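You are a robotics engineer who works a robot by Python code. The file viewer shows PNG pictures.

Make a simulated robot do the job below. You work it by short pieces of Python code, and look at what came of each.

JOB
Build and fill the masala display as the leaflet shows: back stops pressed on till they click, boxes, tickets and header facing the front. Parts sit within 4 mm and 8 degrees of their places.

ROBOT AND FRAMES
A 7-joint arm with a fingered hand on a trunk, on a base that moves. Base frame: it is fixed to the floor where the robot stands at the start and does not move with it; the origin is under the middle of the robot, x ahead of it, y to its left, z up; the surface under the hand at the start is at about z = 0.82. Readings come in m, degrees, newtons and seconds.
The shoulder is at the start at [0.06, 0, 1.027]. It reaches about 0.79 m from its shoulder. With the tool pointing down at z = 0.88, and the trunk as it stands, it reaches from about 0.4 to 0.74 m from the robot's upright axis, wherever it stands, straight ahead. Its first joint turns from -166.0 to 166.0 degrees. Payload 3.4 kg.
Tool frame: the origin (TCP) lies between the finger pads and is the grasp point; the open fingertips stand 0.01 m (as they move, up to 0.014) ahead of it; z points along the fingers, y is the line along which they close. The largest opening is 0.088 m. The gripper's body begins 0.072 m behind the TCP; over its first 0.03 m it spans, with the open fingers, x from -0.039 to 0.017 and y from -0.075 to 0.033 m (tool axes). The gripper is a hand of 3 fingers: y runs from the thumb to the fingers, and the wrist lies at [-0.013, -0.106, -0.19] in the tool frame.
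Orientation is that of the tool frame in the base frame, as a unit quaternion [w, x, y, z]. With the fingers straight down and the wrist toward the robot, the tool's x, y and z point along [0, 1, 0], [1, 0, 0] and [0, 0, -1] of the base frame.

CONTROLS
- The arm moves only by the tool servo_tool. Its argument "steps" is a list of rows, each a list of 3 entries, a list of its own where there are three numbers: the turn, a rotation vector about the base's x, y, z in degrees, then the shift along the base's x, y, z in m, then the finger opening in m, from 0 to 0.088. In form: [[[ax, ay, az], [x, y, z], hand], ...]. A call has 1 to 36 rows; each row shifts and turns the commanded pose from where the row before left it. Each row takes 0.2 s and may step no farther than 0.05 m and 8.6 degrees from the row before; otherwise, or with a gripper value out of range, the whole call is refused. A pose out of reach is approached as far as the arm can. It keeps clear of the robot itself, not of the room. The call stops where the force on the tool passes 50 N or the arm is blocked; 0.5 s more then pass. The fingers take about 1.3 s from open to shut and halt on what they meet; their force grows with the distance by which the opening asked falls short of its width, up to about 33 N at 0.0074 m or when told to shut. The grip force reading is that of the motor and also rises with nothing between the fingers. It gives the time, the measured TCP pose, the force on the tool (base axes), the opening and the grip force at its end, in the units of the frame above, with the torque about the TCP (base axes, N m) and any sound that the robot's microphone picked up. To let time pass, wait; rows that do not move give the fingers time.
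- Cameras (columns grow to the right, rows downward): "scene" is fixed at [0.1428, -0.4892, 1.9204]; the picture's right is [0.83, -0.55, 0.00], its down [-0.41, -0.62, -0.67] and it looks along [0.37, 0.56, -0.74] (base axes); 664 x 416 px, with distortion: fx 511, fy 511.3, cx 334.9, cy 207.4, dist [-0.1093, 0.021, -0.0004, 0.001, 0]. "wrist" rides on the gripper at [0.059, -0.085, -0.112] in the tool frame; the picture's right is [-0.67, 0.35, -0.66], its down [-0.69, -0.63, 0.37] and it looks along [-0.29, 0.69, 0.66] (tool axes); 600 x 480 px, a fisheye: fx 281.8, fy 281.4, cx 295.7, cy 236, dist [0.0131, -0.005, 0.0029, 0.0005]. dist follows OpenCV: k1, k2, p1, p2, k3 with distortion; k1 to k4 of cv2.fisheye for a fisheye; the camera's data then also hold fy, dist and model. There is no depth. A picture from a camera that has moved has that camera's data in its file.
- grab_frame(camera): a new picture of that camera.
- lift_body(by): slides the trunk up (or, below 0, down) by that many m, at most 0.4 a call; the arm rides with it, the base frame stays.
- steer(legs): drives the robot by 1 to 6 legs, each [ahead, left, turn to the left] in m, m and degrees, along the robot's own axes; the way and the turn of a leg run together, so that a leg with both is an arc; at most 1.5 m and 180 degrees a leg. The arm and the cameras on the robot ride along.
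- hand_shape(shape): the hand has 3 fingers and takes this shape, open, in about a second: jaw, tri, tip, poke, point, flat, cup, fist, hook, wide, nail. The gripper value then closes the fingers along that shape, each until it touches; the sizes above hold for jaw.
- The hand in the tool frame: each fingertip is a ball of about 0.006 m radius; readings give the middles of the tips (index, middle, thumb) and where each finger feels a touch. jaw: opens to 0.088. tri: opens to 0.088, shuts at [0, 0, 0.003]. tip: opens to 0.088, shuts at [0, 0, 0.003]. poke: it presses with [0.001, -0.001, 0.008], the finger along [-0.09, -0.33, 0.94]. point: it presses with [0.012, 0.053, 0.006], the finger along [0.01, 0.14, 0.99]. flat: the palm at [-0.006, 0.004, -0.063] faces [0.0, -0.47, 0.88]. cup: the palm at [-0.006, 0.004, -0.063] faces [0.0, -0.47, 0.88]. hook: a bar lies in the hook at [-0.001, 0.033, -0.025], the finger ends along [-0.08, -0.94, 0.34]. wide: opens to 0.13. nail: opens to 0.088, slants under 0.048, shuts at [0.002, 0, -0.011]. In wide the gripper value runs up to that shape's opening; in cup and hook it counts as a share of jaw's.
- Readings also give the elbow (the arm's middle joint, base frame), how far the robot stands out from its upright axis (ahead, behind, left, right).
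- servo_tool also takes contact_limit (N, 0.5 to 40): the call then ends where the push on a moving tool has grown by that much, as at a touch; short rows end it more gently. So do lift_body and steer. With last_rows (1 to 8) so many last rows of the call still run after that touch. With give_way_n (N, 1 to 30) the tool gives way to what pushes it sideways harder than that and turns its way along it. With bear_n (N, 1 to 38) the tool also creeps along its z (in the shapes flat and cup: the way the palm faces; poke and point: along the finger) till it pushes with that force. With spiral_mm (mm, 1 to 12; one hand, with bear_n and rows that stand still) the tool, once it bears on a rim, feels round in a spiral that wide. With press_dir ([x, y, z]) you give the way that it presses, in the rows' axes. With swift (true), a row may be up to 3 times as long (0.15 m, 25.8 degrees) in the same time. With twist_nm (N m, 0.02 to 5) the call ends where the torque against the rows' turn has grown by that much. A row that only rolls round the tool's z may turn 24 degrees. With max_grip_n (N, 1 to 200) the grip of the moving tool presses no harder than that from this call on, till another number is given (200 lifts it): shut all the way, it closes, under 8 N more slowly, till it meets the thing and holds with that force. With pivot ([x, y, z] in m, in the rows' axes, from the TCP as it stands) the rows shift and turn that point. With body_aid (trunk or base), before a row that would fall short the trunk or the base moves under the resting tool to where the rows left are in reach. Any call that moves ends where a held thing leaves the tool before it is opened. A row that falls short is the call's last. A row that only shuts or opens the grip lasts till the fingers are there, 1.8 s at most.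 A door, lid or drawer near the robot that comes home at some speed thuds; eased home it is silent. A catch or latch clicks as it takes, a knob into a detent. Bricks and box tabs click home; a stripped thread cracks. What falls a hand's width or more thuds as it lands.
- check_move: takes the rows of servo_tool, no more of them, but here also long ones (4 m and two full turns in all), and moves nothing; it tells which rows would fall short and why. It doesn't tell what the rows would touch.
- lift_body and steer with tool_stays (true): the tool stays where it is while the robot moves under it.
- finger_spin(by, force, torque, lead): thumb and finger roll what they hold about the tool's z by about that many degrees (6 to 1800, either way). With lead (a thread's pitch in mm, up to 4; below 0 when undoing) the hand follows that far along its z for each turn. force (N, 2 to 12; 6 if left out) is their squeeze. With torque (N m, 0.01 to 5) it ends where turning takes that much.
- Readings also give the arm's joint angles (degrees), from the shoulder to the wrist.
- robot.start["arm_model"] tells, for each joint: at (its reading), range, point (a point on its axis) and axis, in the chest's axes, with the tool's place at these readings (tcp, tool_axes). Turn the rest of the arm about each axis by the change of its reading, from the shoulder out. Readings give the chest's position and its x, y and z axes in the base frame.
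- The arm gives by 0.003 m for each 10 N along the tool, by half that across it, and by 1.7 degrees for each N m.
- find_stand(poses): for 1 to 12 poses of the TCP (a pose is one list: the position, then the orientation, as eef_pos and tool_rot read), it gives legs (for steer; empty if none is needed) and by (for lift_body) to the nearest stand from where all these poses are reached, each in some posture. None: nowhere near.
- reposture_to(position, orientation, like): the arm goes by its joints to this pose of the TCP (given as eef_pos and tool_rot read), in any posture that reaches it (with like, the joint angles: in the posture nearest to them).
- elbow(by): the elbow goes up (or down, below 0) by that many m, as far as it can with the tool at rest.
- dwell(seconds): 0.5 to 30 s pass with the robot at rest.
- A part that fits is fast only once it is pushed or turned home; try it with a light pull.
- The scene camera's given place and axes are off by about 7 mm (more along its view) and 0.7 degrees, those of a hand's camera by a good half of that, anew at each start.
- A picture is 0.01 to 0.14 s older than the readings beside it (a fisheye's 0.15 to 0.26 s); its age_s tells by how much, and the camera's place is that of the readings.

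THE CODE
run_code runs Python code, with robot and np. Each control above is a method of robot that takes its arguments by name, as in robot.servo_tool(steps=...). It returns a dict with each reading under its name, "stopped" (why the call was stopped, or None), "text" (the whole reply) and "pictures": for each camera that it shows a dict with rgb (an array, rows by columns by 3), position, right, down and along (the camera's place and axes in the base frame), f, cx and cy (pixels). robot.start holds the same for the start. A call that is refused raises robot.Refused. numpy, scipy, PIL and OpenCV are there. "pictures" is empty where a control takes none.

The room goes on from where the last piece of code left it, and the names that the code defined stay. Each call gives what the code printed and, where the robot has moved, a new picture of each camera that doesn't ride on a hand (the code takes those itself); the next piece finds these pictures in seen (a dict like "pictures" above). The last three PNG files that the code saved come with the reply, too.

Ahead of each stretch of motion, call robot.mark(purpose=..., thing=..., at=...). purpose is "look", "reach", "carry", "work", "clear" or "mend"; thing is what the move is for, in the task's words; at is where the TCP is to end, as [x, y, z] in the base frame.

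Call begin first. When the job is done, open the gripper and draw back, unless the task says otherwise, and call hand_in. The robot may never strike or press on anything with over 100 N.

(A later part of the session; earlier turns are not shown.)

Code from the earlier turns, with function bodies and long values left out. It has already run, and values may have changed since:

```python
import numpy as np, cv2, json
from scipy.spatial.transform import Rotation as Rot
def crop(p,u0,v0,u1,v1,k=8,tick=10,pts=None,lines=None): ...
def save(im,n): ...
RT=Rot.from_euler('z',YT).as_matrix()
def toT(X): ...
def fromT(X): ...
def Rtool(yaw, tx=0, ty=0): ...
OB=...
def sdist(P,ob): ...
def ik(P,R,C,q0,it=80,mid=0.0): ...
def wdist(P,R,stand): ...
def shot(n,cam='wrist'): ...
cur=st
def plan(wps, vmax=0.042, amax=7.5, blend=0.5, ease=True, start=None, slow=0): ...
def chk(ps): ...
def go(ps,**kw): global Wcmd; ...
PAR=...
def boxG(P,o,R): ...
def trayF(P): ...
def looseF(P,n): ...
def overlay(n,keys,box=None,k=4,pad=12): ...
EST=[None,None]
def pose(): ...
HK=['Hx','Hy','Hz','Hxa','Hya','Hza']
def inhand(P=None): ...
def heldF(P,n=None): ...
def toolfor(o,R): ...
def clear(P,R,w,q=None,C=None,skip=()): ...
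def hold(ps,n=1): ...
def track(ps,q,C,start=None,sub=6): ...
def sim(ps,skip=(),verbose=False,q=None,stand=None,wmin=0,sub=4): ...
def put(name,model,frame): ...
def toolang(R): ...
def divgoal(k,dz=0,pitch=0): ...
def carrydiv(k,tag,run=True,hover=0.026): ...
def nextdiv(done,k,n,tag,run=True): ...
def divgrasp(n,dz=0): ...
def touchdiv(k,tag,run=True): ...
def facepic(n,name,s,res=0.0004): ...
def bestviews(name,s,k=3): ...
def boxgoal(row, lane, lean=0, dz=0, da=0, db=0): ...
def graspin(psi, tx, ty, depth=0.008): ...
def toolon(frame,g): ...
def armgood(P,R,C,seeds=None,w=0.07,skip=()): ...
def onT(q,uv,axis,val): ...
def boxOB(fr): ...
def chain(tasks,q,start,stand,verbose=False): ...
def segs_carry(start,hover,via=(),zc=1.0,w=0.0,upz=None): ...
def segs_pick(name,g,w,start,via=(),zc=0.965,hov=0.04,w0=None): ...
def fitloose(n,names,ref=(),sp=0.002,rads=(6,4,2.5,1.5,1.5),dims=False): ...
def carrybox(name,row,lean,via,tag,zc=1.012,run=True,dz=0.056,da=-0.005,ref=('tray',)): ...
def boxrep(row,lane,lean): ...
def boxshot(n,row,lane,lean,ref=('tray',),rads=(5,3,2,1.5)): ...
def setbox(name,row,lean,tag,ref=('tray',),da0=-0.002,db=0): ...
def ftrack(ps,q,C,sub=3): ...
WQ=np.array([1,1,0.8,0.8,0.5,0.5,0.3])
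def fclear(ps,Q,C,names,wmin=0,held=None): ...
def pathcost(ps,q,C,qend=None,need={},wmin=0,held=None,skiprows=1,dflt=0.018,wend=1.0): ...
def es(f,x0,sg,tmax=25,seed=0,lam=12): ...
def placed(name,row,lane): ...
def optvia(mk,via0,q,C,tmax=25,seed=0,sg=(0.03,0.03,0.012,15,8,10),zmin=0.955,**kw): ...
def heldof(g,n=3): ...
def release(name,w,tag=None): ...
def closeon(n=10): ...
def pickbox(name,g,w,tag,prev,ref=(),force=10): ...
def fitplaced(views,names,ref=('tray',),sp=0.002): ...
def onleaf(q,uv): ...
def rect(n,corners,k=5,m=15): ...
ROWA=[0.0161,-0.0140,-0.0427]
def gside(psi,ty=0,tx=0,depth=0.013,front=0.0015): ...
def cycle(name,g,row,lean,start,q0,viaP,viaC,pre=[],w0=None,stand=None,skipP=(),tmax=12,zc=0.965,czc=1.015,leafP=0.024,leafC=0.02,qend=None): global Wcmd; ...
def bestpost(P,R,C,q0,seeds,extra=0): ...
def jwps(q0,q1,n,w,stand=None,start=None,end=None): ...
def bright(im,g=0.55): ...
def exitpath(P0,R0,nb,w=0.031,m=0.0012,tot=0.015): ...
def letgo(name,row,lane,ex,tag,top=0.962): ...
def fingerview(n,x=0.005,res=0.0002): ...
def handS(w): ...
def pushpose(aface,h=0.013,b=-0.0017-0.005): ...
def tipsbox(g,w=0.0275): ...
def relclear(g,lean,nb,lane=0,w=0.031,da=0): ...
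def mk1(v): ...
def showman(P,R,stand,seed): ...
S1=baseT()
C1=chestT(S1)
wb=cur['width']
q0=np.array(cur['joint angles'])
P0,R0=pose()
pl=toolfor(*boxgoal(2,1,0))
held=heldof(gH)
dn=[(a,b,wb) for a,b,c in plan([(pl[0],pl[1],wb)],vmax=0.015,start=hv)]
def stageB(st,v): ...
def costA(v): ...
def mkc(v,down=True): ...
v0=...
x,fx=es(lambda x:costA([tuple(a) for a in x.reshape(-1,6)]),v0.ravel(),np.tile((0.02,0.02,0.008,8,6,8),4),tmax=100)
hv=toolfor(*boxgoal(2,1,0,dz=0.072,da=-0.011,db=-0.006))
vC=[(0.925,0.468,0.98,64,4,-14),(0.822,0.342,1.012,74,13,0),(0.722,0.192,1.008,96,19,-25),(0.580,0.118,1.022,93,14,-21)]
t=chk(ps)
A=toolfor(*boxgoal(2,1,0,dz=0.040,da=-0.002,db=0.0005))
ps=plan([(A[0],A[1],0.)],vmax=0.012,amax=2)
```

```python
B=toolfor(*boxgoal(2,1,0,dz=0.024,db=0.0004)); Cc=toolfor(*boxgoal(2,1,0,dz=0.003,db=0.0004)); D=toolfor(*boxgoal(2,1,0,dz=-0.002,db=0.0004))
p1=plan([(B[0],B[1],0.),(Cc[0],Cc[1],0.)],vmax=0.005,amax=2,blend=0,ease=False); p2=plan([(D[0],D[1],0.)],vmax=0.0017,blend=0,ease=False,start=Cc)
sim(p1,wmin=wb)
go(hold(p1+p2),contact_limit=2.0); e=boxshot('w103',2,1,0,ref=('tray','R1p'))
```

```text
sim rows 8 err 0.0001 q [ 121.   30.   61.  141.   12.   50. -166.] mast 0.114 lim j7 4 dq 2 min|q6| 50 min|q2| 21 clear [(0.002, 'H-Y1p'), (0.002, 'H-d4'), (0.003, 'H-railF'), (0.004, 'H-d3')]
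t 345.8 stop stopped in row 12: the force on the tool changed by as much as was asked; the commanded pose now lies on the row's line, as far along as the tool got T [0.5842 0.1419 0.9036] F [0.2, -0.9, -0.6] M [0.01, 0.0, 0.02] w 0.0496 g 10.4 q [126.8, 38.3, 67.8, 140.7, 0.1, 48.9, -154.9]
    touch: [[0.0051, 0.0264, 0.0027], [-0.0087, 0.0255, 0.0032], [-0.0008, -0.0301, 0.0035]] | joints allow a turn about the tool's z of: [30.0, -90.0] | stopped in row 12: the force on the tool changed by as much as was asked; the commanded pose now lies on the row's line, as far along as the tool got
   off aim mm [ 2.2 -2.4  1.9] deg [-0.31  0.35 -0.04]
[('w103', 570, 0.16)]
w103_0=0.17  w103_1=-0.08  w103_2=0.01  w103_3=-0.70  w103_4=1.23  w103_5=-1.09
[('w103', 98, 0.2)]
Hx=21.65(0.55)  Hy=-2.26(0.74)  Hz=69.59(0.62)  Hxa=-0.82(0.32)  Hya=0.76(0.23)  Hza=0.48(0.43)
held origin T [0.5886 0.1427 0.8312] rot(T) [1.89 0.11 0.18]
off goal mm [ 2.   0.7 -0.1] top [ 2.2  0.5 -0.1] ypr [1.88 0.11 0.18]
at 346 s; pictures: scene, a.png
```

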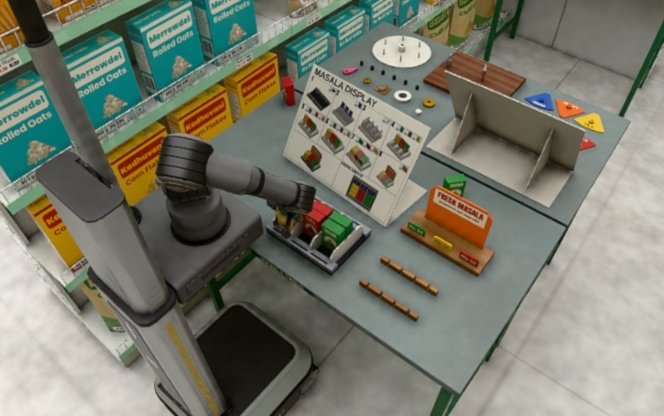

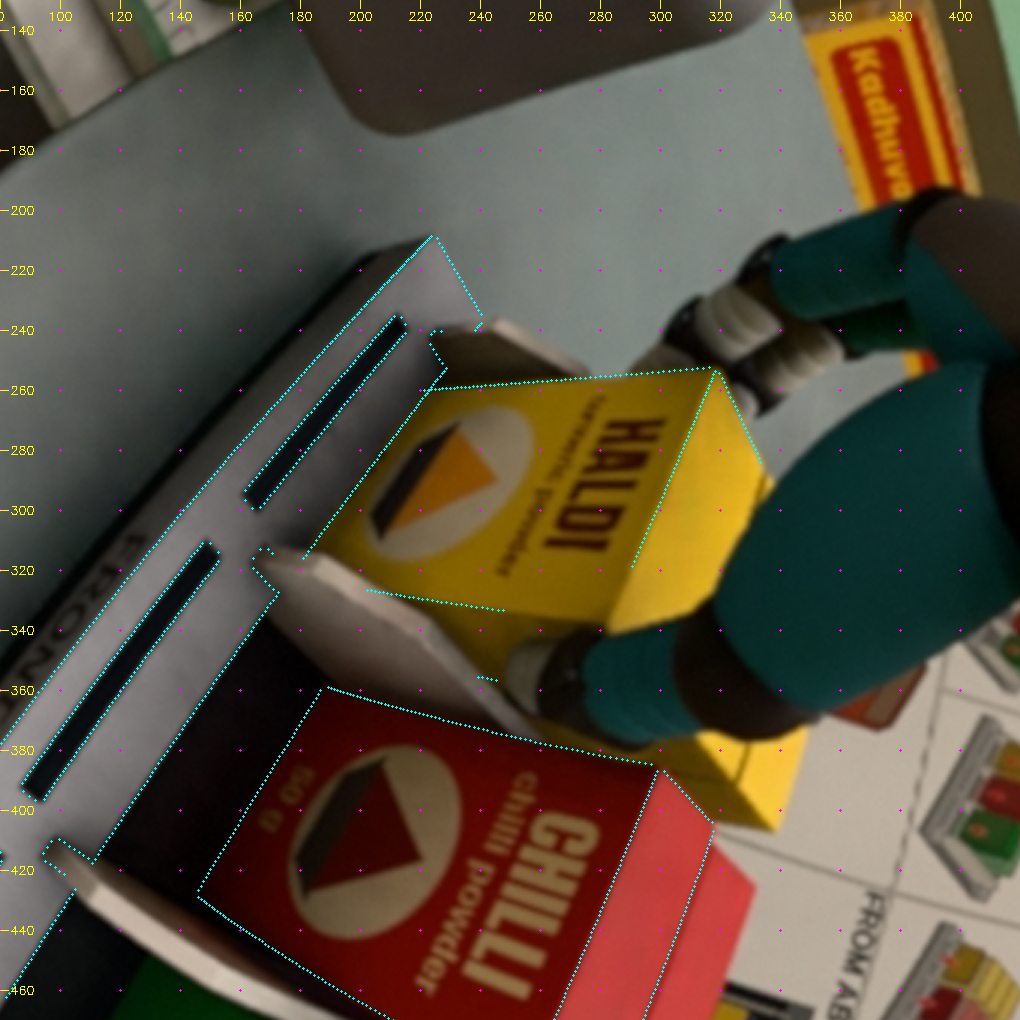

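```python
svH={k:PAR[k] for k in HK}
PAR.update(dict(zip(HK,[0.02264,-0.00349,0.06882,np.radians(-1.19),np.radians(0.83),np.radians(-1.41)])))
boxrep(2,1,0); a=overlay('w103',['H'],(170,230,350,370),6); save(a,'a.png')
PAR.update(svH); boxrep(2,1,0); save(overlay('w103',['H'],(170,230,350,370),6),'b.png')
print(HK)
```

```text
off goal mm [ 0.8 -0.5  0.2] top [ 1.1 -0.3  0.2] ypr [-0.02  0.2  -0.19]
off goal mm [ 2.   0.7 -0.1] top [ 2.2  0.5 -0.1] ypr [1.88 0.11 0.18]
['Hx', 'Hy', 'Hz', 'Hxa', 'Hya', 'Hza']
at 346 s; pictures: a.png, b.png
```

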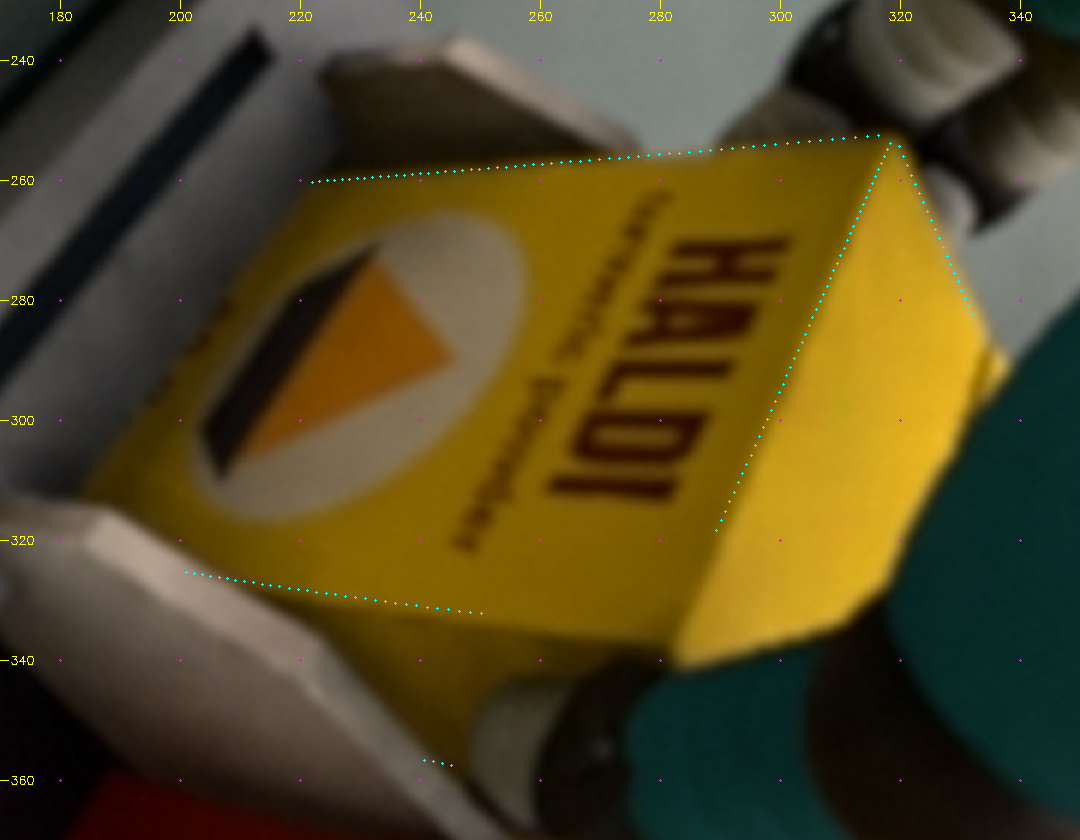

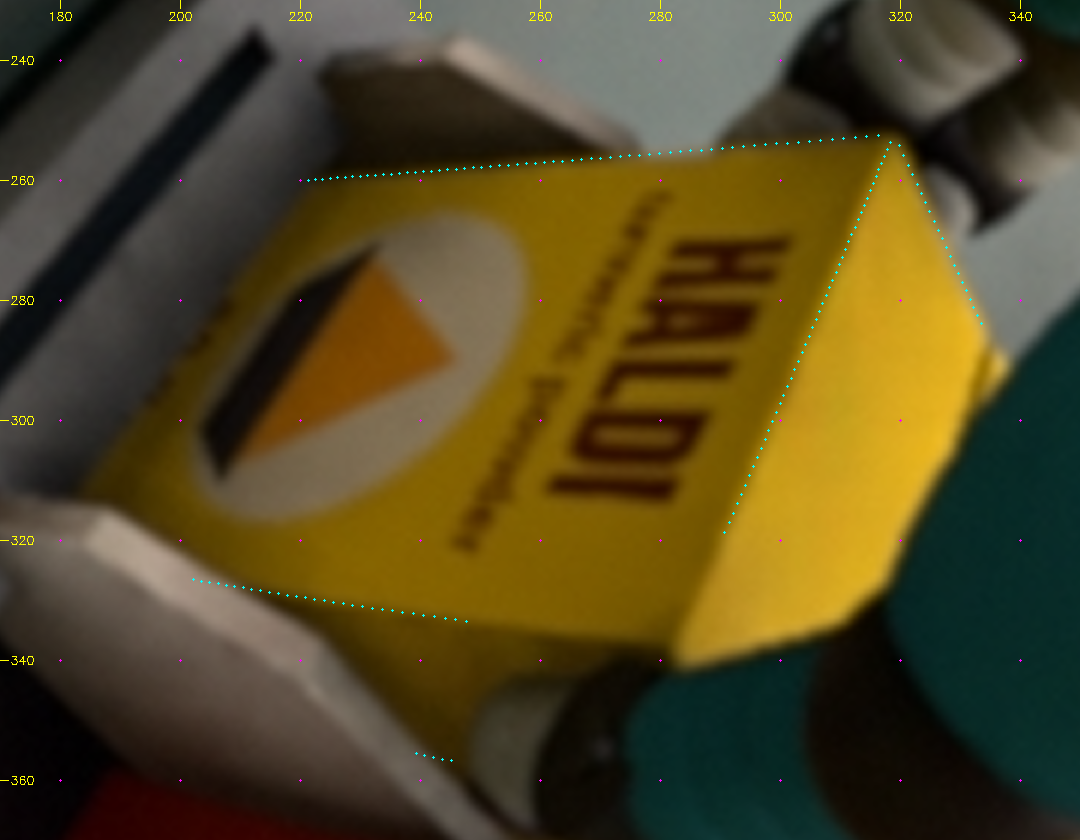

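```python
for k in HK: PAR[k]=(svH[k]+dict(zip(HK,[0.02264,-0.00349,0.06882,np.radians(-1.19),np.radians(0.83),np.radians(-1.41)]))[k])/2
fY=heldF(PAR); put('Y3p',boxG,fY); print({k:round(PAR[k],4) for k in PAR if k.startswith('Y3p')})
gR=graspin(0,12,23,0.0105); print(tipsbox(gR), [ (l,relclear(gR,l,'R1p',w=0.032,da=((-59.7+16.5*np.tan(np.radians(l))+13.75+0.5)/1000-ROWA[2]))) for l in (10,11,12,13)])
PgR,RgR=toolon(looseF(PAR,'R3'),gR); print(np.round(toT(PgR),3),toolang(RgR))
showman(PgR,RgR,S1,[-34,70,-3,51,115,-37,-57])
```

```text
{'Y3px': np.float64(-0.0421), 'Y3py': np.float64(0.0659), 'Y3pz': np.float64(0.0105), 'Y3pZa': np.float64(0.0162), 'Y3pYa': np.float64(0.0027), 'Y3pXa': np.float64(-0.0001)}
[ 4.3  9.8 13. ] [(10, -1.5), (11, -0.2), (12, 1.1), (13, 2.4)]
[1.021 0.537 0.898] [-31.9145  12.      23.    ]
err 0.0001 wd 0.548
    [-14. 117. 135.  49.  -6. -73. -88.] 0.114 [(0.014, 'R3')]
    [-11. 114. 127.  49.   0. -73. -85.] 0.114 [(0.014, 'R3')]
    [ -9. 111. 119.  49.   7. -73. -82.] 0.114 [(0.014, 'R3')]
    [ -7. 108. 110.  49.  14. -73. -78.] 0.114 [(0.014, 'R3')]
    [ -6. 104. 102.  49.  21. -72. -75.] 0.114 [(0.014, 'R3')]
    [ -5. 100.  94.  49.  28. -70. -72.] 0.114 [(0.014, 'R3')]
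    [ -5.  96.  86.  49.  35. -68. -69.] 0.114 [(0.014, 'R3')]
    [ -6.  92.  78.  49.  42. -66. -66.] 0.114 [(0.014, 'R3')]
    [ -7.  88.  70.  49.  50. -64. -63.] 0.114 [(0.014, 'R3')]
    [ -9.  85.  62.  49.  57. -61. -61.] 0.114 [(0.014, 'R3')]
    [-11.  81.  54.  49.  64. -58. -59.] 0.114 [(0.014, 'R3')]
    [-13.  78.  46.  49.  71. -55. -57.] 0.114 [(0.014, 'R3')]
    [-16.  76.  38.  49.  78. -52. -56.] 0.114 [(0.014, 'R3')]
    [-19.  74.  30.  49.  85. -49. -56.] 0.114 [(0.014, 'R3')]
    [-23.  72.  21.  49.  93. -46. -56.] 0.114 [(0.014, 'R3')]
    [-26.  71.  13.  49. 100. -43. -56.] 0.114 [(0.014, 'R3')]
    [-30.  71.   6.  49. 108. -40. -57.] 0.114 [(0.014, 'R3')]
    [-33.  70.  -2.  49. 116. -38. -59.] 0.114 [(0.014, 'R3')]
    [-37.  71.  -9.  49. 124. -35. -61.] 0.114 [(0.014, 'R3')]
    [-40.  71. -16.  49. 133. -33. -64.] 0.114 [(0.014, 'R3')]
    [-43.  72. -23.  49. 141. -32. -67.] 0.114 [(0.014, 'R3')]
    [-45.  74. -29.  49. 150. -31. -71.] 0.114 [(0.014, 'R3')]
    [-48.  75. -35.  49. 159. -30. -75.] 0.114 [(0.014, 'R3')]
at 346 s; pictures: none, as the robot has not moved
```

```python
def rollgoal(row,lane,roll=0,dz=0,da=0,db=0):
    # roll>0: top toward the right (-b), pivoting on the right bottom edge
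    o,R=trayF(PAR); Rl=Rot.from_euler('x',roll,degrees=True).as_matrix(); e=np.array([0,-np.sign(roll or 1)*PAR['bw']/2,0])
    c=np.array([ROWA[row]+da,lane*PAR['pitch']+db,0.0105+dz])+e-Rl@e
    return o+R@c,R@Rl
def tipsS(g,w=0.0553): return tipsbox(g,w)
def handcl(P,R,w,names):
    S=handS(w); X=P+S[:,:3]@R.T
    return {n:round(float((sdist(X,OB[n])-S[:,3]).min())*1000,1) for n in names}
for tx,ty,depth in ((10,-10,0.012),(12,-10,0.013),(12,-10,0.0145),(14,-10,0.015),(12,-5,0.013)):
    g=gside(90,ty,tx,depth,front=0.001); P,R=toolon(looseF(PAR,'R3'),g); q,e=ik(P,R,C1,[-26,63,-15,58,31,19,-52])
    print('tx',tx,'ty',ty,'tips',tipsS(g),'pick',wdist(P,R,S1),np.round(q),clear(P,R,0.073,q,C1,skip=('R3',))[:2])
    for roll in (3,4):
        fr=rollgoal(2,0,roll,db=0.0003); P,R=toolon(fr,g); X=fr[0]+(heldof((np.zeros(3),np.eye(3)),9))@fr[1].T
        print('     roll',roll,'held',handcl(P,R,0.0553,['Y3p','R1p','Y1p','G1p','d2']),'open',handcl(P,R,0.060,['Y3p']),'box-d2',round(float(sdist(X,OB['d2']).min())*1000,1),'wd',wdist(P,R,S1))
g=gside(90,-10,12,0.0135,front=0.001)
showman(*toolon(rollgoal(2,0,4),g),S1,[127,38,68,120,0,49,-155])
```

```text
tx 10 ty -10 tips [ 7.9  5.4 17.5] pick 0.56 [-15.  73.   9.  40.  34.  30. -73.] [(0.022, 'leaf'), (0.059, 'table')]
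     roll 3 held {'Y3p': -0.2, 'R1p': 6.1, 'Y1p': 8.8, 'G1p': 9.7, 'd2': 24.4} open {'Y3p': -1.6} box-d2 1.8 wd 0.372
     roll 4 held {'Y3p': 1.6, 'R1p': 6.0, 'Y1p': 9.8, 'G1p': 9.5, 'd2': 24.3} open {'Y3p': 0.2} box-d2 1.2 wd 0.376
tx 12 ty -10 tips [ 7.7  5.3 19.7] pick 0.557 [-13.  73.  13.  43.  35.  28. -77.] [(0.016, 'leaf'), (0.056, 'table')]
     roll 3 held {'Y3p': 0.3, 'R1p': 6.3, 'Y1p': 9.2, 'G1p': 9.5, 'd2': 22.3} open {'Y3p': -1.1} box-d2 1.8 wd 0.379
     roll 4 held {'Y3p': 2.1, 'R1p': 6.2, 'Y1p': 10.1, 'G1p': 9.4, 'd2': 22.2} open {'Y3p': 0.8} box-d2 1.2 wd 0.382
tx 12 ty -10 tips [ 9.2  6.8 21.2] pick 0.557 [-12.  73.  13.  43.  35.  28. -77.] [(0.016, 'leaf'), (0.055, 'table')]
     roll 3 held {'Y3p': -0.1, 'R1p': 6.3, 'Y1p': 8.9, 'G1p': 9.5, 'd2': 20.8} open {'Y3p': -1.8} box-d2 1.8 wd 0.379
     roll 4 held {'Y3p': 1.5, 'R1p': 6.2, 'Y1p': 9.9, 'G1p': 9.4, 'd2': 20.7} open {'Y3p': -0.0} box-d2 1.2 wd 0.382
tx 14 ty -10 tips [ 8.6  6.1 22.8] pick 0.554 [-10.  73.  17.  45.  36.  25. -82.] [(0.011, 'leaf'), (0.053, 'table')]
     roll 3 held {'Y3p': 0.5, 'R1p': 6.4, 'Y1p': 9.5, 'G1p': 9.4, 'd2': 19.2} open {'Y3p': -1.0} box-d2 1.8 wd 0.385
     roll 4 held {'Y3p': 2.2, 'R1p': 6.4, 'Y1p': 10.4, 'G1p': 9.2, 'd2': 19.1} open {'Y3p': 0.8} box-d2 1.2 wd 0.388
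tx 12 ty -5 tips [ 7.   5.8 19.6] pick 0.566 [-13.  77.  11.  34.  36.  35. -72.] [(0.01, 'leaf'), (0.056, 'table')]
     roll 3 held {'Y3p': 0.6, 'R1p': 5.6, 'Y1p': 8.1, 'G1p': 10.1, 'd2': 22.4} open {'Y3p': -0.6} box-d2 1.8 wd 0.385
     roll 4 held {'Y3p': 2.5, 'R1p': 5.6, 'Y1p': 9.2, 'G1p': 10.0, 'd2': 22.3} open {'Y3p': 1.3} box-d2 1.2 wd 0.389
err 0.0002 wd 0.383
    [  71.   36.    8.  111.   23.   81. -171.] 0.114 [(0.001, 'Y3p')]
    [  78.   37.   16.  111.   20.   79. -168.] 0.114 [(0.001, 'Y3p')]
    [  85.   39.   24.  111.   16.   78. -164.] 0.114 [(0.001, 'Y3p')]
    [  92.   41.   31.  111.   11.   77. -160.] 0.114 [(0.001, 'Y3p')]
    [  98.   44.   39.  111.    6.   76. -155.] 0.114 [(0.001, 'Y3p')]
    [ 103.   48.   46.  111.    1.   76. -151.] 0.114 [(0.001, 'Y3p')]
    [ 108.   52.   52.  111.   -4.   76. -145.] 0.114 [(0.001, 'Y3p')]
    [ 113.   57.   58.  111.  -10.   77. -140.] 0.114 [(0.001, 'Y3p')]
    [ 116.   63.   63.  111.  -16.   78. -134.] 0.114 [(0.001, 'Y3p')]
    [ 119.   69.   68.  111.  -22.   80. -129.] 0.114 [(0.001, 'Y3p')]
    [ 122.   76.   73.  111.  -28.   83. -123.] 0.114 [(0.001, 'Y3p')]
    [ 124.   82.   77.  111.  -34.   86. -118.] 0.114 [(0.001, 'Y3p')]
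    [ 125.   90.   81.  111.  -40.   90. -113.] 0.114 [(0.001, 'Y3p')]
    [ 126.   97.   85.  111.  -45.   94. -108.] 0.114 [(0.001, 'Y3p')]
    [ 127.  105.   89.  111.  -50.   99. -104.] 0.114 [(0.001, 'Y3p')]
    [ 126.  112.   93.  111.  -55.  104. -100.] 0.114 [(0.001, 'Y3p')]
at 346 s; pictures: none, as the robot has not moved
```

```python
gR=gside(90,-13,12,0.0132,front=0.001); print(tipsS(gR))
PgR,RgR=toolon(looseF(PAR,'R3'),gR); print(np.round(toT(PgR),3),toolang(RgR),wdist(PgR,RgR,S1))
q0=np.array(cur['joint angles']); P0,R0=pose(); wR=0.0733
Ph=PgR+[0,0,0.036]
def mkp(v):
    wps=[(P0+fromT([0,0,0.018]),R0,wR),(P0+fromT([0.002,0,0.042]),R0,wR)]+[(fromT(x[:3]),Rtool(*x[3:]),wR) for x in v]+[(Ph+fromT([-0.006,-0.003,0.02]),RgR,wR),(Ph,RgR,wR)]
    return plan(wps,vmax=0.036,amax=7.5,blend=0.4,start=(P0,R0))
need={k:None for k in ('tray','table','railF','railB','d1','d2','d3','d4','p1','p2')}; need.update({k:0.014 for k in OB if k[-1]=='p'}); need.update(Y3p=0.002,Y1p=0.007,R1p=0.009,R3=0.003,leaf=0.024,p3=0.012)
vP,f=optvia(mkp,[(0.68,0.19,0.965,80,10,-12),(0.80,0.38,0.96,62,8,-5),(0.92,0.49,0.96,58,10,-12)],q0,C1,need=need,tmax=45,zmin=0.945)
q=sim(mkp(vP),verbose=True,wmin=wR)
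```

```text
[ 8.3  5.2 19.9]
[1.018 0.539 0.894] [ 58.0855  12.     -13.    ] 0.552
es 516 290 -> 264 s 0.05
[(0.692, 0.198, 0.956, 71.606, 10.904, 2.412), (0.856, 0.404, 0.959, 58.062, -0.219, 12.626), (0.896, 0.484, 0.976, 64.496, 5.96, 2.447)]
[0.584 0.144 0.923] [ 132.   35.   74.  141.    3.   52. -155.] 0.0 [(0.007, 'Y3p'), (0.011, 'R1p')]
[0.595 0.149 0.946] [ 134.   32.   80.  140.    8.   56. -151.] 0.0002 [(0.019, 'R1p'), (0.02, 'Y3p')]
[0.62  0.161 0.949] [ 123.   32.   77.  137.   11.   55. -141.] 0.0 [(0.02, 'Y1p'), (0.023, 'R1p')]
[0.645 0.174 0.952] [ 112.   33.   72.  133.   14.   54. -131.] 0.0 [(0.02, 'Y2p'), (0.021, 'Y1p')]
[0.67  0.187 0.954] [ 102.   34.   68.  128.   16.   54. -122.] 0.0 [(0.021, 'Y2p'), (0.034, 'Y1p')]
[0.695 0.204 0.956] [  93.   36.   64.  124.   17.   53. -113.] 0.0 [(0.029, 'Y2p'), (0.042, 'p3')]
[0.718 0.23  0.956] [  86.   36.   64.  123.   19.   49. -106.] 0.0 [(0.049, 'Y2p'), (0.058, 'p3')]
[0.74  0.258 0.957] [  78.   36.   62.  121.   19.   45. -100.] 0.0 [(0.078, 'Y2p'), (0.083, 'leaf')]
[0.762 0.286 0.957] [ 69.  37.  60. 118.  19.  42. -93.] 0.0 [(0.064, 'leaf'), (0.111, 'Y2p')]
[0.784 0.314 0.958] [ 59.  37.  57. 113.  18.  40. -85.] 0.0 [(0.046, 'leaf'), (0.125, 'table')]
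[0.806 0.342 0.958] [ 50.  39.  53. 108.  17.  39. -77.] 0.0 [(0.031, 'leaf'), (0.126, 'table')]
[0.829 0.37  0.959] [ 40.  40.  49. 102.  15.  39. -69.] 0.0 [(0.032, 'leaf'), (0.128, 'table')]
[0.85  0.398 0.959] [ 31.  43.  45.  94.  13.  40. -62.] 0.0 [(0.029, 'leaf'), (0.129, 'table')]
[0.868 0.428 0.964] [ 25.  45.  44.  90.  11.  38. -60.] 0.0 [(0.024, 'leaf'), (0.121, 'R3')]
[0.884 0.459 0.971] [ 21.  46.  44.  86.  10.  35. -60.] 0.0002 [(0.029, 'leaf'), (0.103, 'R3')]
[0.904 0.486 0.973] [ 16.  49.  43.  82.   8.  32. -60.] 0.0002 [(0.038, 'leaf'), (0.088, 'R3')]
[0.935 0.501 0.967] [ 10.  52.  40.  75.   6.  29. -60.] 0.0 [(0.032, 'leaf'), (0.068, 'R3')]
[0.967 0.516 0.96 ] [  5.  57.  37.  67.   3.  26. -59.] 0.0 [(0.025, 'leaf'), (0.056, 'R3')]
[0.998 0.529 0.952] [ -1.  62.  34.  58.   2.  24. -58.] 0.0 [(0.025, 'leaf'), (0.041, 'R3')]
[1.014 0.537 0.939] [ -3.  67.  33.  51.   1.  24. -59.] 0.0 [(0.022, 'R3'), (0.025, 'leaf')]
[1.018 0.539 0.93 ] [ -4.  69.  33.  49.   0.  24. -59.] 0.0001 [(0.012, 'R3'), (0.025, 'leaf')]
sim rows 21 err 0.0002 q [ -4.  69.  33.  49.   0.  24. -59.] mast 0.114 lim j4 6 dq 11 min|q6| 24 min|q2| 32 clear [(0.007, 'Y3p'), (0.011, 'R1p'), (0.012, 'R3'), (0.015, 'Y1p')]
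at 346 s; pictures: none, as the robot has not moved
```

```python
sim(plan([(PgR,RgR,wR)],vmax=0.008,start=(Ph,RgR)),q=q)
release('Y3',0.068); print(cur['fingertips'],cur.get('touch'))
ps=mkp(vP); t=chk(ps)
robot.mark(purpose='reach',thing='red box (front row)',at=[float(x) for x in PgR])
go(hold(ps,2)); EST[0]=None
shot('w104'); fitloose('w104',['R3'])
save(overlay('w104',['R3'],(100,130,420,480),3),'a.png')
sc=shot('s104','scene'); save(crop(sc,255,175,385,285,8,10),'b.png')
print(clear(*pose(),wR,np.array(cur['joint angles']),C1))
```

```text
sim rows 6 err 0.0 q [ -4.  74.  34.  47.   0.  21. -62.] mast 0.114 lim j2 44 dq 1 min|q6| 21 min|q2| 70 clear [(-0.01, 'R3'), (0.021, 'leaf'), (0.056, 'table')]
t 346.9 stop None T [0.5842 0.1419 0.9037] F [0.4, -0.3, 0.0] M [-0.05, 0.0, -0.01] w 0.069 g 0.1 q [126.8, 38.3, 67.8, 140.7, 0.1, 48.9, -154.9]
    mean force: [0.38, 0.28, 0.0] | joints allow a turn about the tool's z of: [30.0, -70.0]
[[0.0047, 0.0395, 0.003], [-0.0089, 0.0401, 0.0043], [-0.0007, -0.0403, 0.0027]] None
check: every row is in reach
fingertips at the last pose, as now bent (base frame): [[0.81, 0.863, 0.934], [0.823, 0.86, 0.936], [0.799, 0.784, 0.919]]
t 352.1 stop None T [1.0183 0.5389 0.9304] F [0.7, 0.6, -0.2] M [-0.01, 0.01, 0.0] w 0.0737 g 0.1 q [-4.3, 69.6, 33.3, 48.2, 0.0, 24.2, -59.1]
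    mean force: [0.12, 0.25, 0.13] | joints allow a turn about the tool's z of: [90.0, -10.0]
   off aim mm [0.3 0.4 0.3] deg [-0.27  0.05  0.09]
[('w104', 187, 0.32)]
R3u=1021.45(0.54)  R3v=537.26(0.50)  R3a=-31.14(0.27)
w104_0=-0.08  w104_1=-0.08  w104_2=-0.00  w104_3=-0.02  w104_4=-0.04  w104_5=1.04
[(0.013, 'R3'), (0.025, 'leaf'), (0.09, 'shelf')]
at 352 s; pictures: scene, a.png, b.png
```

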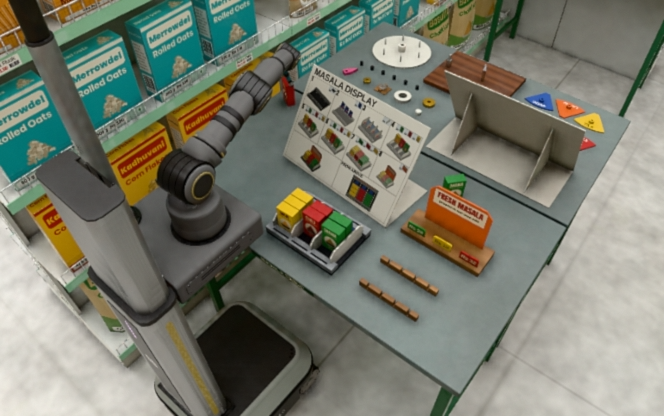

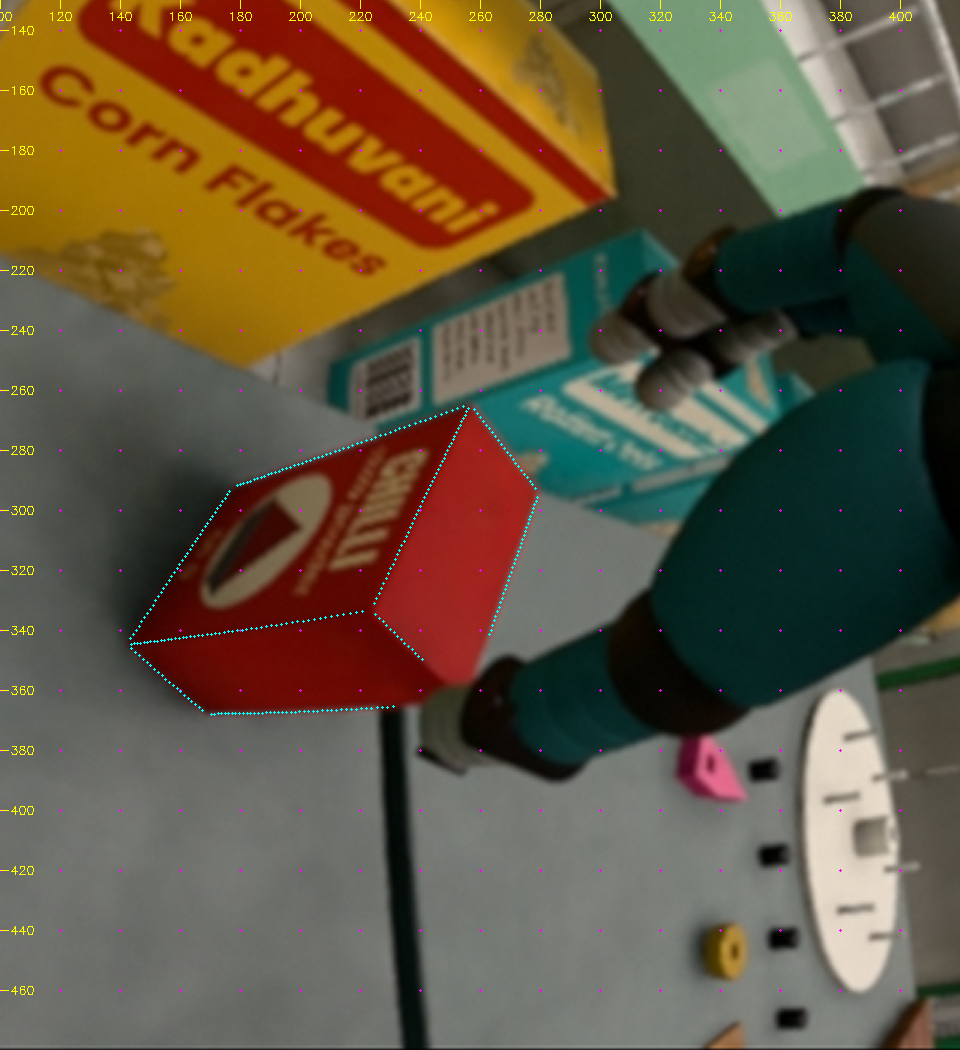

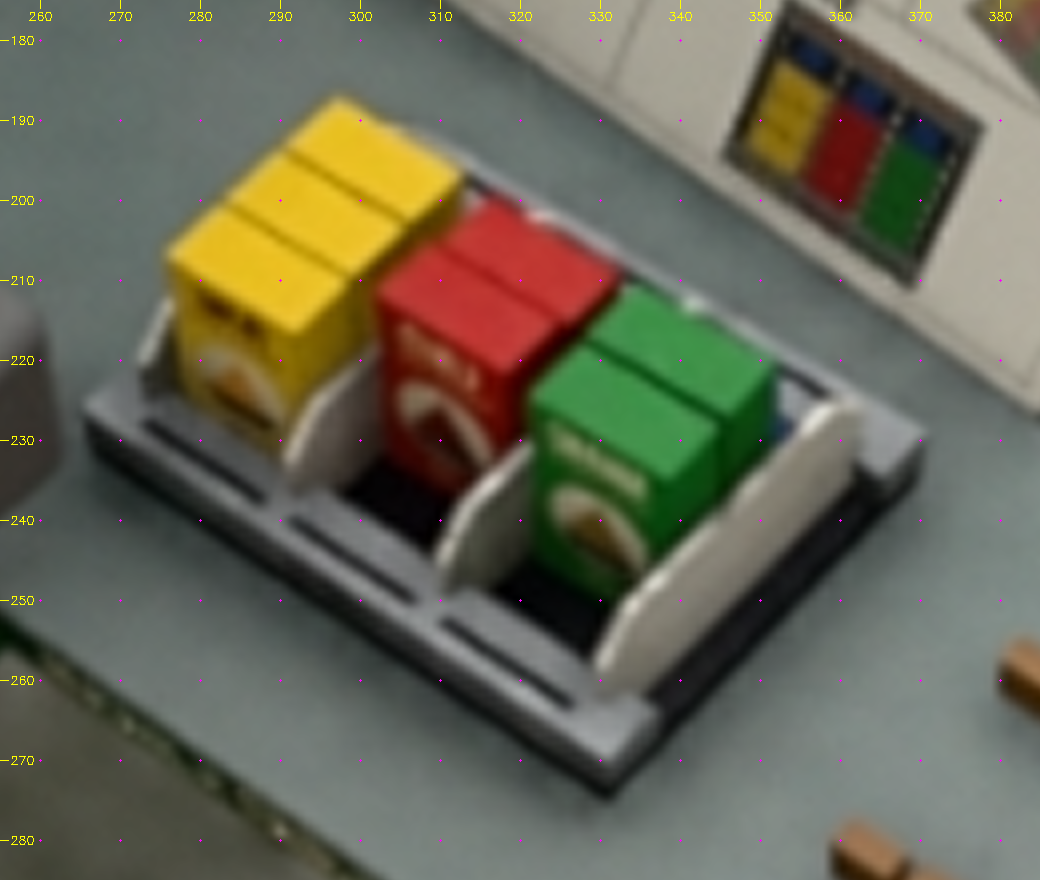

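```python
ok=pickbox('R3',gR,wR,'w105','w104'); print(ok)
if ok:
    o_,R_=inhand(); gH=((-o_)@R_,R_.T); print(tipsS(gH),toolang(RT@gH[1]))
```

```text
sim rows 5 err 0.0 q [ -4.  75.  35.  46.  -0.  22. -63.] mast 0.114 lim j2 43 dq 1 min|q6| 22 min|q2| 71 clear [(0.005, 'R3'), (0.02, 'leaf'), (0.056, 'table')]
t 354.1 stop None T [1.0201 0.537  0.8932] F [0.2, -0.2, 0.4] M [0.03, -0.03, 0.03] w 0.0737 g 0.0 q [-4.4, 75.2, 34.8, 45.4, -0.3, 22.5, -62.6]
    joints allow a turn about the tool's z of: [90.0, -10.0]
   off aim mm [ 1.6 -2.1 -0.9] deg [-0.19  0.1  -0.2 ]
[('w105a', 157, 0.32)]
w105a_0=0.05  w105a_1=-0.12  w105a_2=0.07  w105a_3=-0.05  w105a_4=1.01  w105a_5=1.75
TCP off plan in box frame [ 1.3 -0.   1.8]
t 355.5 stop None T [1.0199 0.5369 0.8932] F [-0.2, 0.4, -0.4] M [-0.01, 0.02, 0.0] w 0.0527 g 9.6 q [-4.4, 75.1, 34.7, 45.4, -0.3, 22.5, -62.5]
    mean force: [0.19, 0.04, -0.05] | touch: [[0.0056, 0.0285, 0.0035], [-0.0091, 0.0281, 0.0014], [0.0011, -0.0295, 0.0034]] | joints allow a turn about the tool's z of: [90.0, -10.0]
[[0.0051, 0.032, 0.0023], [-0.0089, 0.033, 0.0027], [0.0004, -0.0335, 0.0015]]
[('w105b', 183, 0.17)]
Hx=14.30(0.12)  Hy=-14.81(0.14)  Hz=70.89(0.19)  Hxa=-0.30(0.19)  Hya=0.44(0.11)  Hza=-0.39(0.18)
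held origin T [1.0216 0.5371 0.8221] rot(T) [-31.54   0.44  -0.3 ]
TCP in held frame [-3.1 -0.5 73.8]
True
[ 7.8  4.5 19.5] [ 90.2499  12.2026 -13.5598]
at 355 s; pictures: scene, a.png
```

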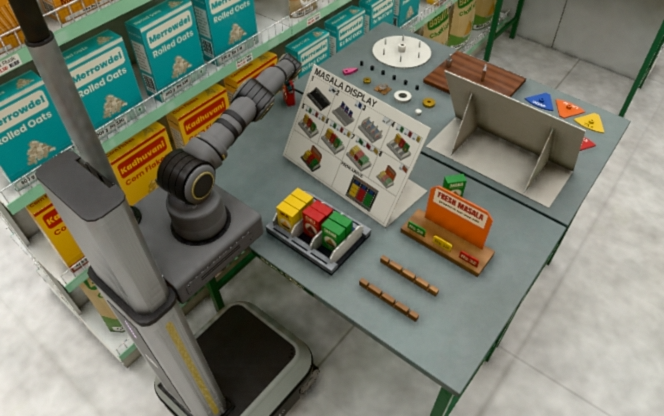

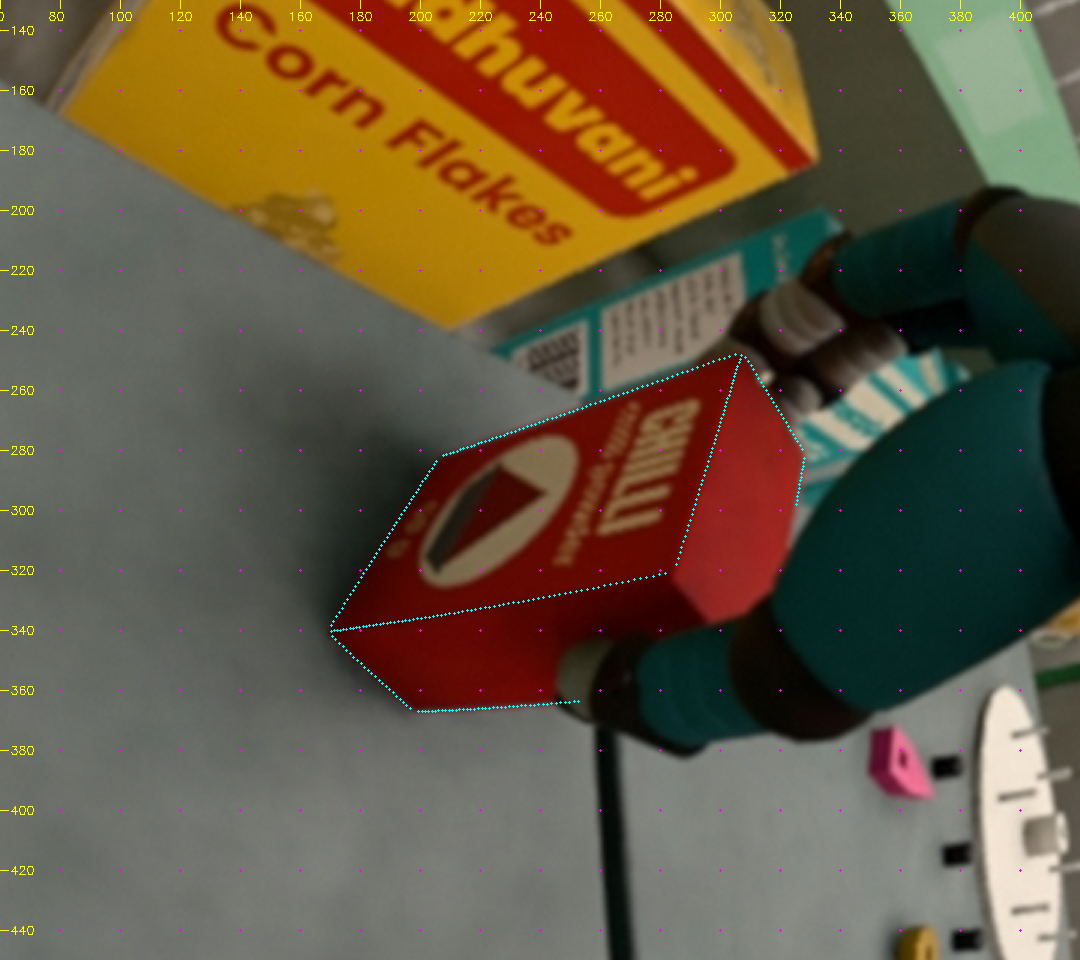

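```python
wb=cur['width']; q0=np.array(cur['joint angles']); P0,R0=pose(); held=heldof(gH)
ROLL=4.5
hv=toolfor(*rollgoal(2,0,ROLL,dz=0.044,da=-0.003,db=0.0)); pl=toolfor(*rollgoal(2,0,ROLL,db=0.0005))
dn=[(a,b,wb) for a,b,c in plan([(pl[0],pl[1],wb)],vmax=0.015,start=hv)]
def mkc(v,down=True):
    wps=[(P0+fromT([-0.003,0.0,0.025]),R0,0.0)]+[(fromT(x[:3]),Rtool(*x[3:]),0.0) for x in v]+[(hv[0]+fromT([-0.012,-0.008,0.066]),hv[1],0.0),(hv[0]+fromT([-0.007,-0.005,0.03]),hv[1],0.0),(hv[0],hv[1],0.0)]
    return plan(wps,vmax=0.034,amax=7.0,blend=0.4,start=(P0,R0),slow=1)+(dn if down else [])
def costA(v):
    ps=mkc(v); T=track(ps,q0,C1,sub=2); Q=np.array([t[0] for t in T]); er=np.array([t[1] for t in T])
    D=np.diff(np.r_[[q0],Q],axis=0)
    c=np.linalg.norm(D*WQ,axis=1).sum()+3*len(ps)+4*np.maximum(np.abs(D).max(1)-11,0).sum()+15*max(10-Q[:,1].min(),0)+8*max(Q[:,3].max()-143,0)+4000*np.maximum(er-0.002,0).sum()
    n=len(ps)-len(dn)-6
    cl=fclear(ps[1:n],Q[1:n],C1,['leaf','Y3p','Y1p','Y2p','R1p','R2p','shelf','p3'],wb,held)
    nd=dict(leaf=0.022,shelf=0.03)
    return c+sum(12000*max(nd.get(k,0.016)-x,0) for k,x in cl.items())
v0=np.array([(0.92,0.49,0.97,62,10,-10),(0.79,0.35,1.0,72,13,-5),(0.68,0.19,1.015,84,16,-12)])
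x,fx=es(lambda x:costA([tuple(a) for a in x.reshape(-1,6)]),v0.ravel(),np.tile((0.02,0.02,0.008,6,4,5),3),tmax=60)
vC=[tuple(np.round(a,3)) for a in x.reshape(-1,6)]; print(np.array(vC))
q=sim(mkc(vC),wmin=wb,verbose=True)
```

```text
es 348 337 -> 264 s 0.2
[[  0.923   0.509   0.999  74.922  -3.163  -3.019]
 [  0.82    0.336   1.023  73.222 -15.965  16.147]
 [  0.668   0.169   1.021  86.945  12.049  21.986]]
[1.015 0.538 0.913] [ -4.  72.  34.  48.  -0.  23. -61.] 0.0001 [(0.019, 'H-table'), (0.021, 'leaf')]
[0.996 0.532 0.938] [ -2.  66.  34.  53.  -0.  29. -60.] 0.0001 [(0.024, 'leaf'), (0.042, 'H-table')]
[0.971 0.524 0.959] [ -1.  60.  34.  57.  -0.  36. -59.] 0.0001 [(0.035, 'leaf'), (0.061, 'H-table')]
[0.946 0.516 0.98 ] [ -0.  56.  34.  58.  -0.  44. -59.] 0.0001 [(0.054, 'leaf'), (0.081, 'H-table')]
[0.922 0.504 0.997] [  1.  53.  35.  60.  -0.  51. -59.] 0.0001 [(0.069, 'leaf'), (0.097, 'H-table')]
[0.904 0.477 1.003] [  5.  49.  35.  65.   1.  55. -59.] 0.0001 [(0.056, 'leaf'), (0.077, 'H-leaf')]
[0.887 0.448 1.007] [  9.  46.  36.  69.   2.  58. -60.] 0.0001 [(0.044, 'H-leaf'), (0.044, 'leaf')]
[0.87  0.419 1.011] [ 13.  44.  36.  72.   3.  62. -61.] 0.0001 [(0.022, 'H-leaf'), (0.04, 'leaf')]
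[0.852 0.39  1.015] [ 16.  42.  36.  75.   4.  66. -62.] 0.0001 [(0.031, 'H-leaf'), (0.045, 'leaf')]
[0.835 0.362 1.019] [ 20.  40.  36.  77.   5.  70. -63.] 0.0001 [(0.041, 'H-leaf'), (0.049, 'leaf')]
[0.817 0.333 1.022] [ 24.  37.  36.  80.   6.  73. -66.] 0.0001 [(0.052, 'H-leaf'), (0.054, 'leaf')]
[0.795 0.308 1.023] [ 31.  34.  37.  87.  10.  73. -73.] 0.0 [(0.071, 'H-leaf'), (0.072, 'leaf')]
[0.772 0.283 1.022] [ 39.  31.  38.  93.  14.  74. -80.] 0.0 [(0.087, 'leaf'), (0.09, 'H-leaf')]
[0.749 0.258 1.022] [ 46.  29.  39.  97.  17.  77. -88.] 0.0002 [(0.085, 'H-Y2p'), (0.095, 'H-p3')]
[0.726 0.233 1.022] [ 52.  28.  39. 100.  19.  80. -95.] 0.0002 [(0.059, 'H-Y2p'), (0.072, 'H-p3')]
[0.703 0.208 1.021] [  58.   28.   38.  102.   20.   84. -102.] 0.0002 [(0.041, 'H-Y2p'), (0.056, 'H-Y1p')]
[0.681 0.183 1.021] [  63.   29.   37.  103.   20.   88. -108.] 0.0002 [(0.036, 'H-Y2p'), (0.041, 'H-Y1p')]
[0.659 0.16  1.021] [  68.   28.   36.  105.   20.   90. -115.] 0.0001 [(0.033, 'H-Y1p'), (0.033, 'H-Y2p')]
[0.64  0.139 1.02 ] [  74.   25.   35.  108.   20.   90. -126.] 0.0002 [(0.029, 'H-Y1p'), (0.031, 'H-R1p')]
[0.621 0.118 1.019] [  80.   22.   34.  111.   21.   91. -137.] 0.0002 [(0.027, 'H-R1p'), (0.028, 'H-Y1p')]
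[0.601 0.097 1.018] [  86.   21.   33.  112.   21.   92. -147.] 0.0002 [(0.025, 'H-R1p'), (0.028, 'H-Y1p')]
[0.582 0.077 1.017] [  91.   22.   32.  112.   20.   93. -157.] 0.0001 [(0.027, 'H-R1p'), (0.029, 'H-Y3p')]
[0.571 0.064 1.005] [  94.   24.   31.  111.   19.   93. -164.] 0.0001 [(0.02, 'H-G1p'), (0.022, 'H-R1p')]
[0.574 0.065 0.982] [  93.   28.   30.  112.   18.   89. -165.] 0.0001 [(0.012, 'H-G1p'), (0.013, 'H-R1p')]
[0.577 0.067 0.966] [  92.   30.   30.  112.   18.   86. -165.] 0.0 [(0.01, 'H-G1p'), (0.01, 'H-R1p')]
[0.579 0.069 0.956] [  92.   32.   29.  112.   17.   85. -165.] 0.0 [(0.007, 'H-R1p'), (0.009, 'H-G1p')]
[0.581 0.07  0.951] [  92.   32.   29.  112.   17.   84. -165.] 0.0 [(0.006, 'H-R1p'), (0.01, 'H-G1p')]
[0.581 0.07  0.943] [  91.   34.   29.  112.   17.   83. -165.] 0.0 [(0.003, 'H-d2'), (0.006, 'H-R1p')]
[0.582 0.07  0.928] [  91.   36.   28.  112.   16.   81. -166.] 0.0 [(0.003, 'H-d2'), (0.003, 'H-d3')]
[0.583 0.07  0.913] [  90.   39.   28.  112.   15.   79. -166.] 0.0 [(0.001, 'H-d2'), (0.002, 'H-railF')]
[0.584 0.07  0.907] [  90.   40.   27.  111.   15.   78. -166.] 0.0 [(0.001, 'H-d2'), (0.001, 'H-tray')]
sim rows 31 err 0.0002 q [  90.   40.   27.  111.   15.   78. -166.] mast 0.114 lim j7 6 dq 11 min|q6| 23 min|q2| 21 clear [(0.001, 'H-d2'), (0.001, 'H-tray'), (0.002, 'H-railF'), (0.003, 'H-R1p')]
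at 355 s; pictures: none, as the robot has not moved
```

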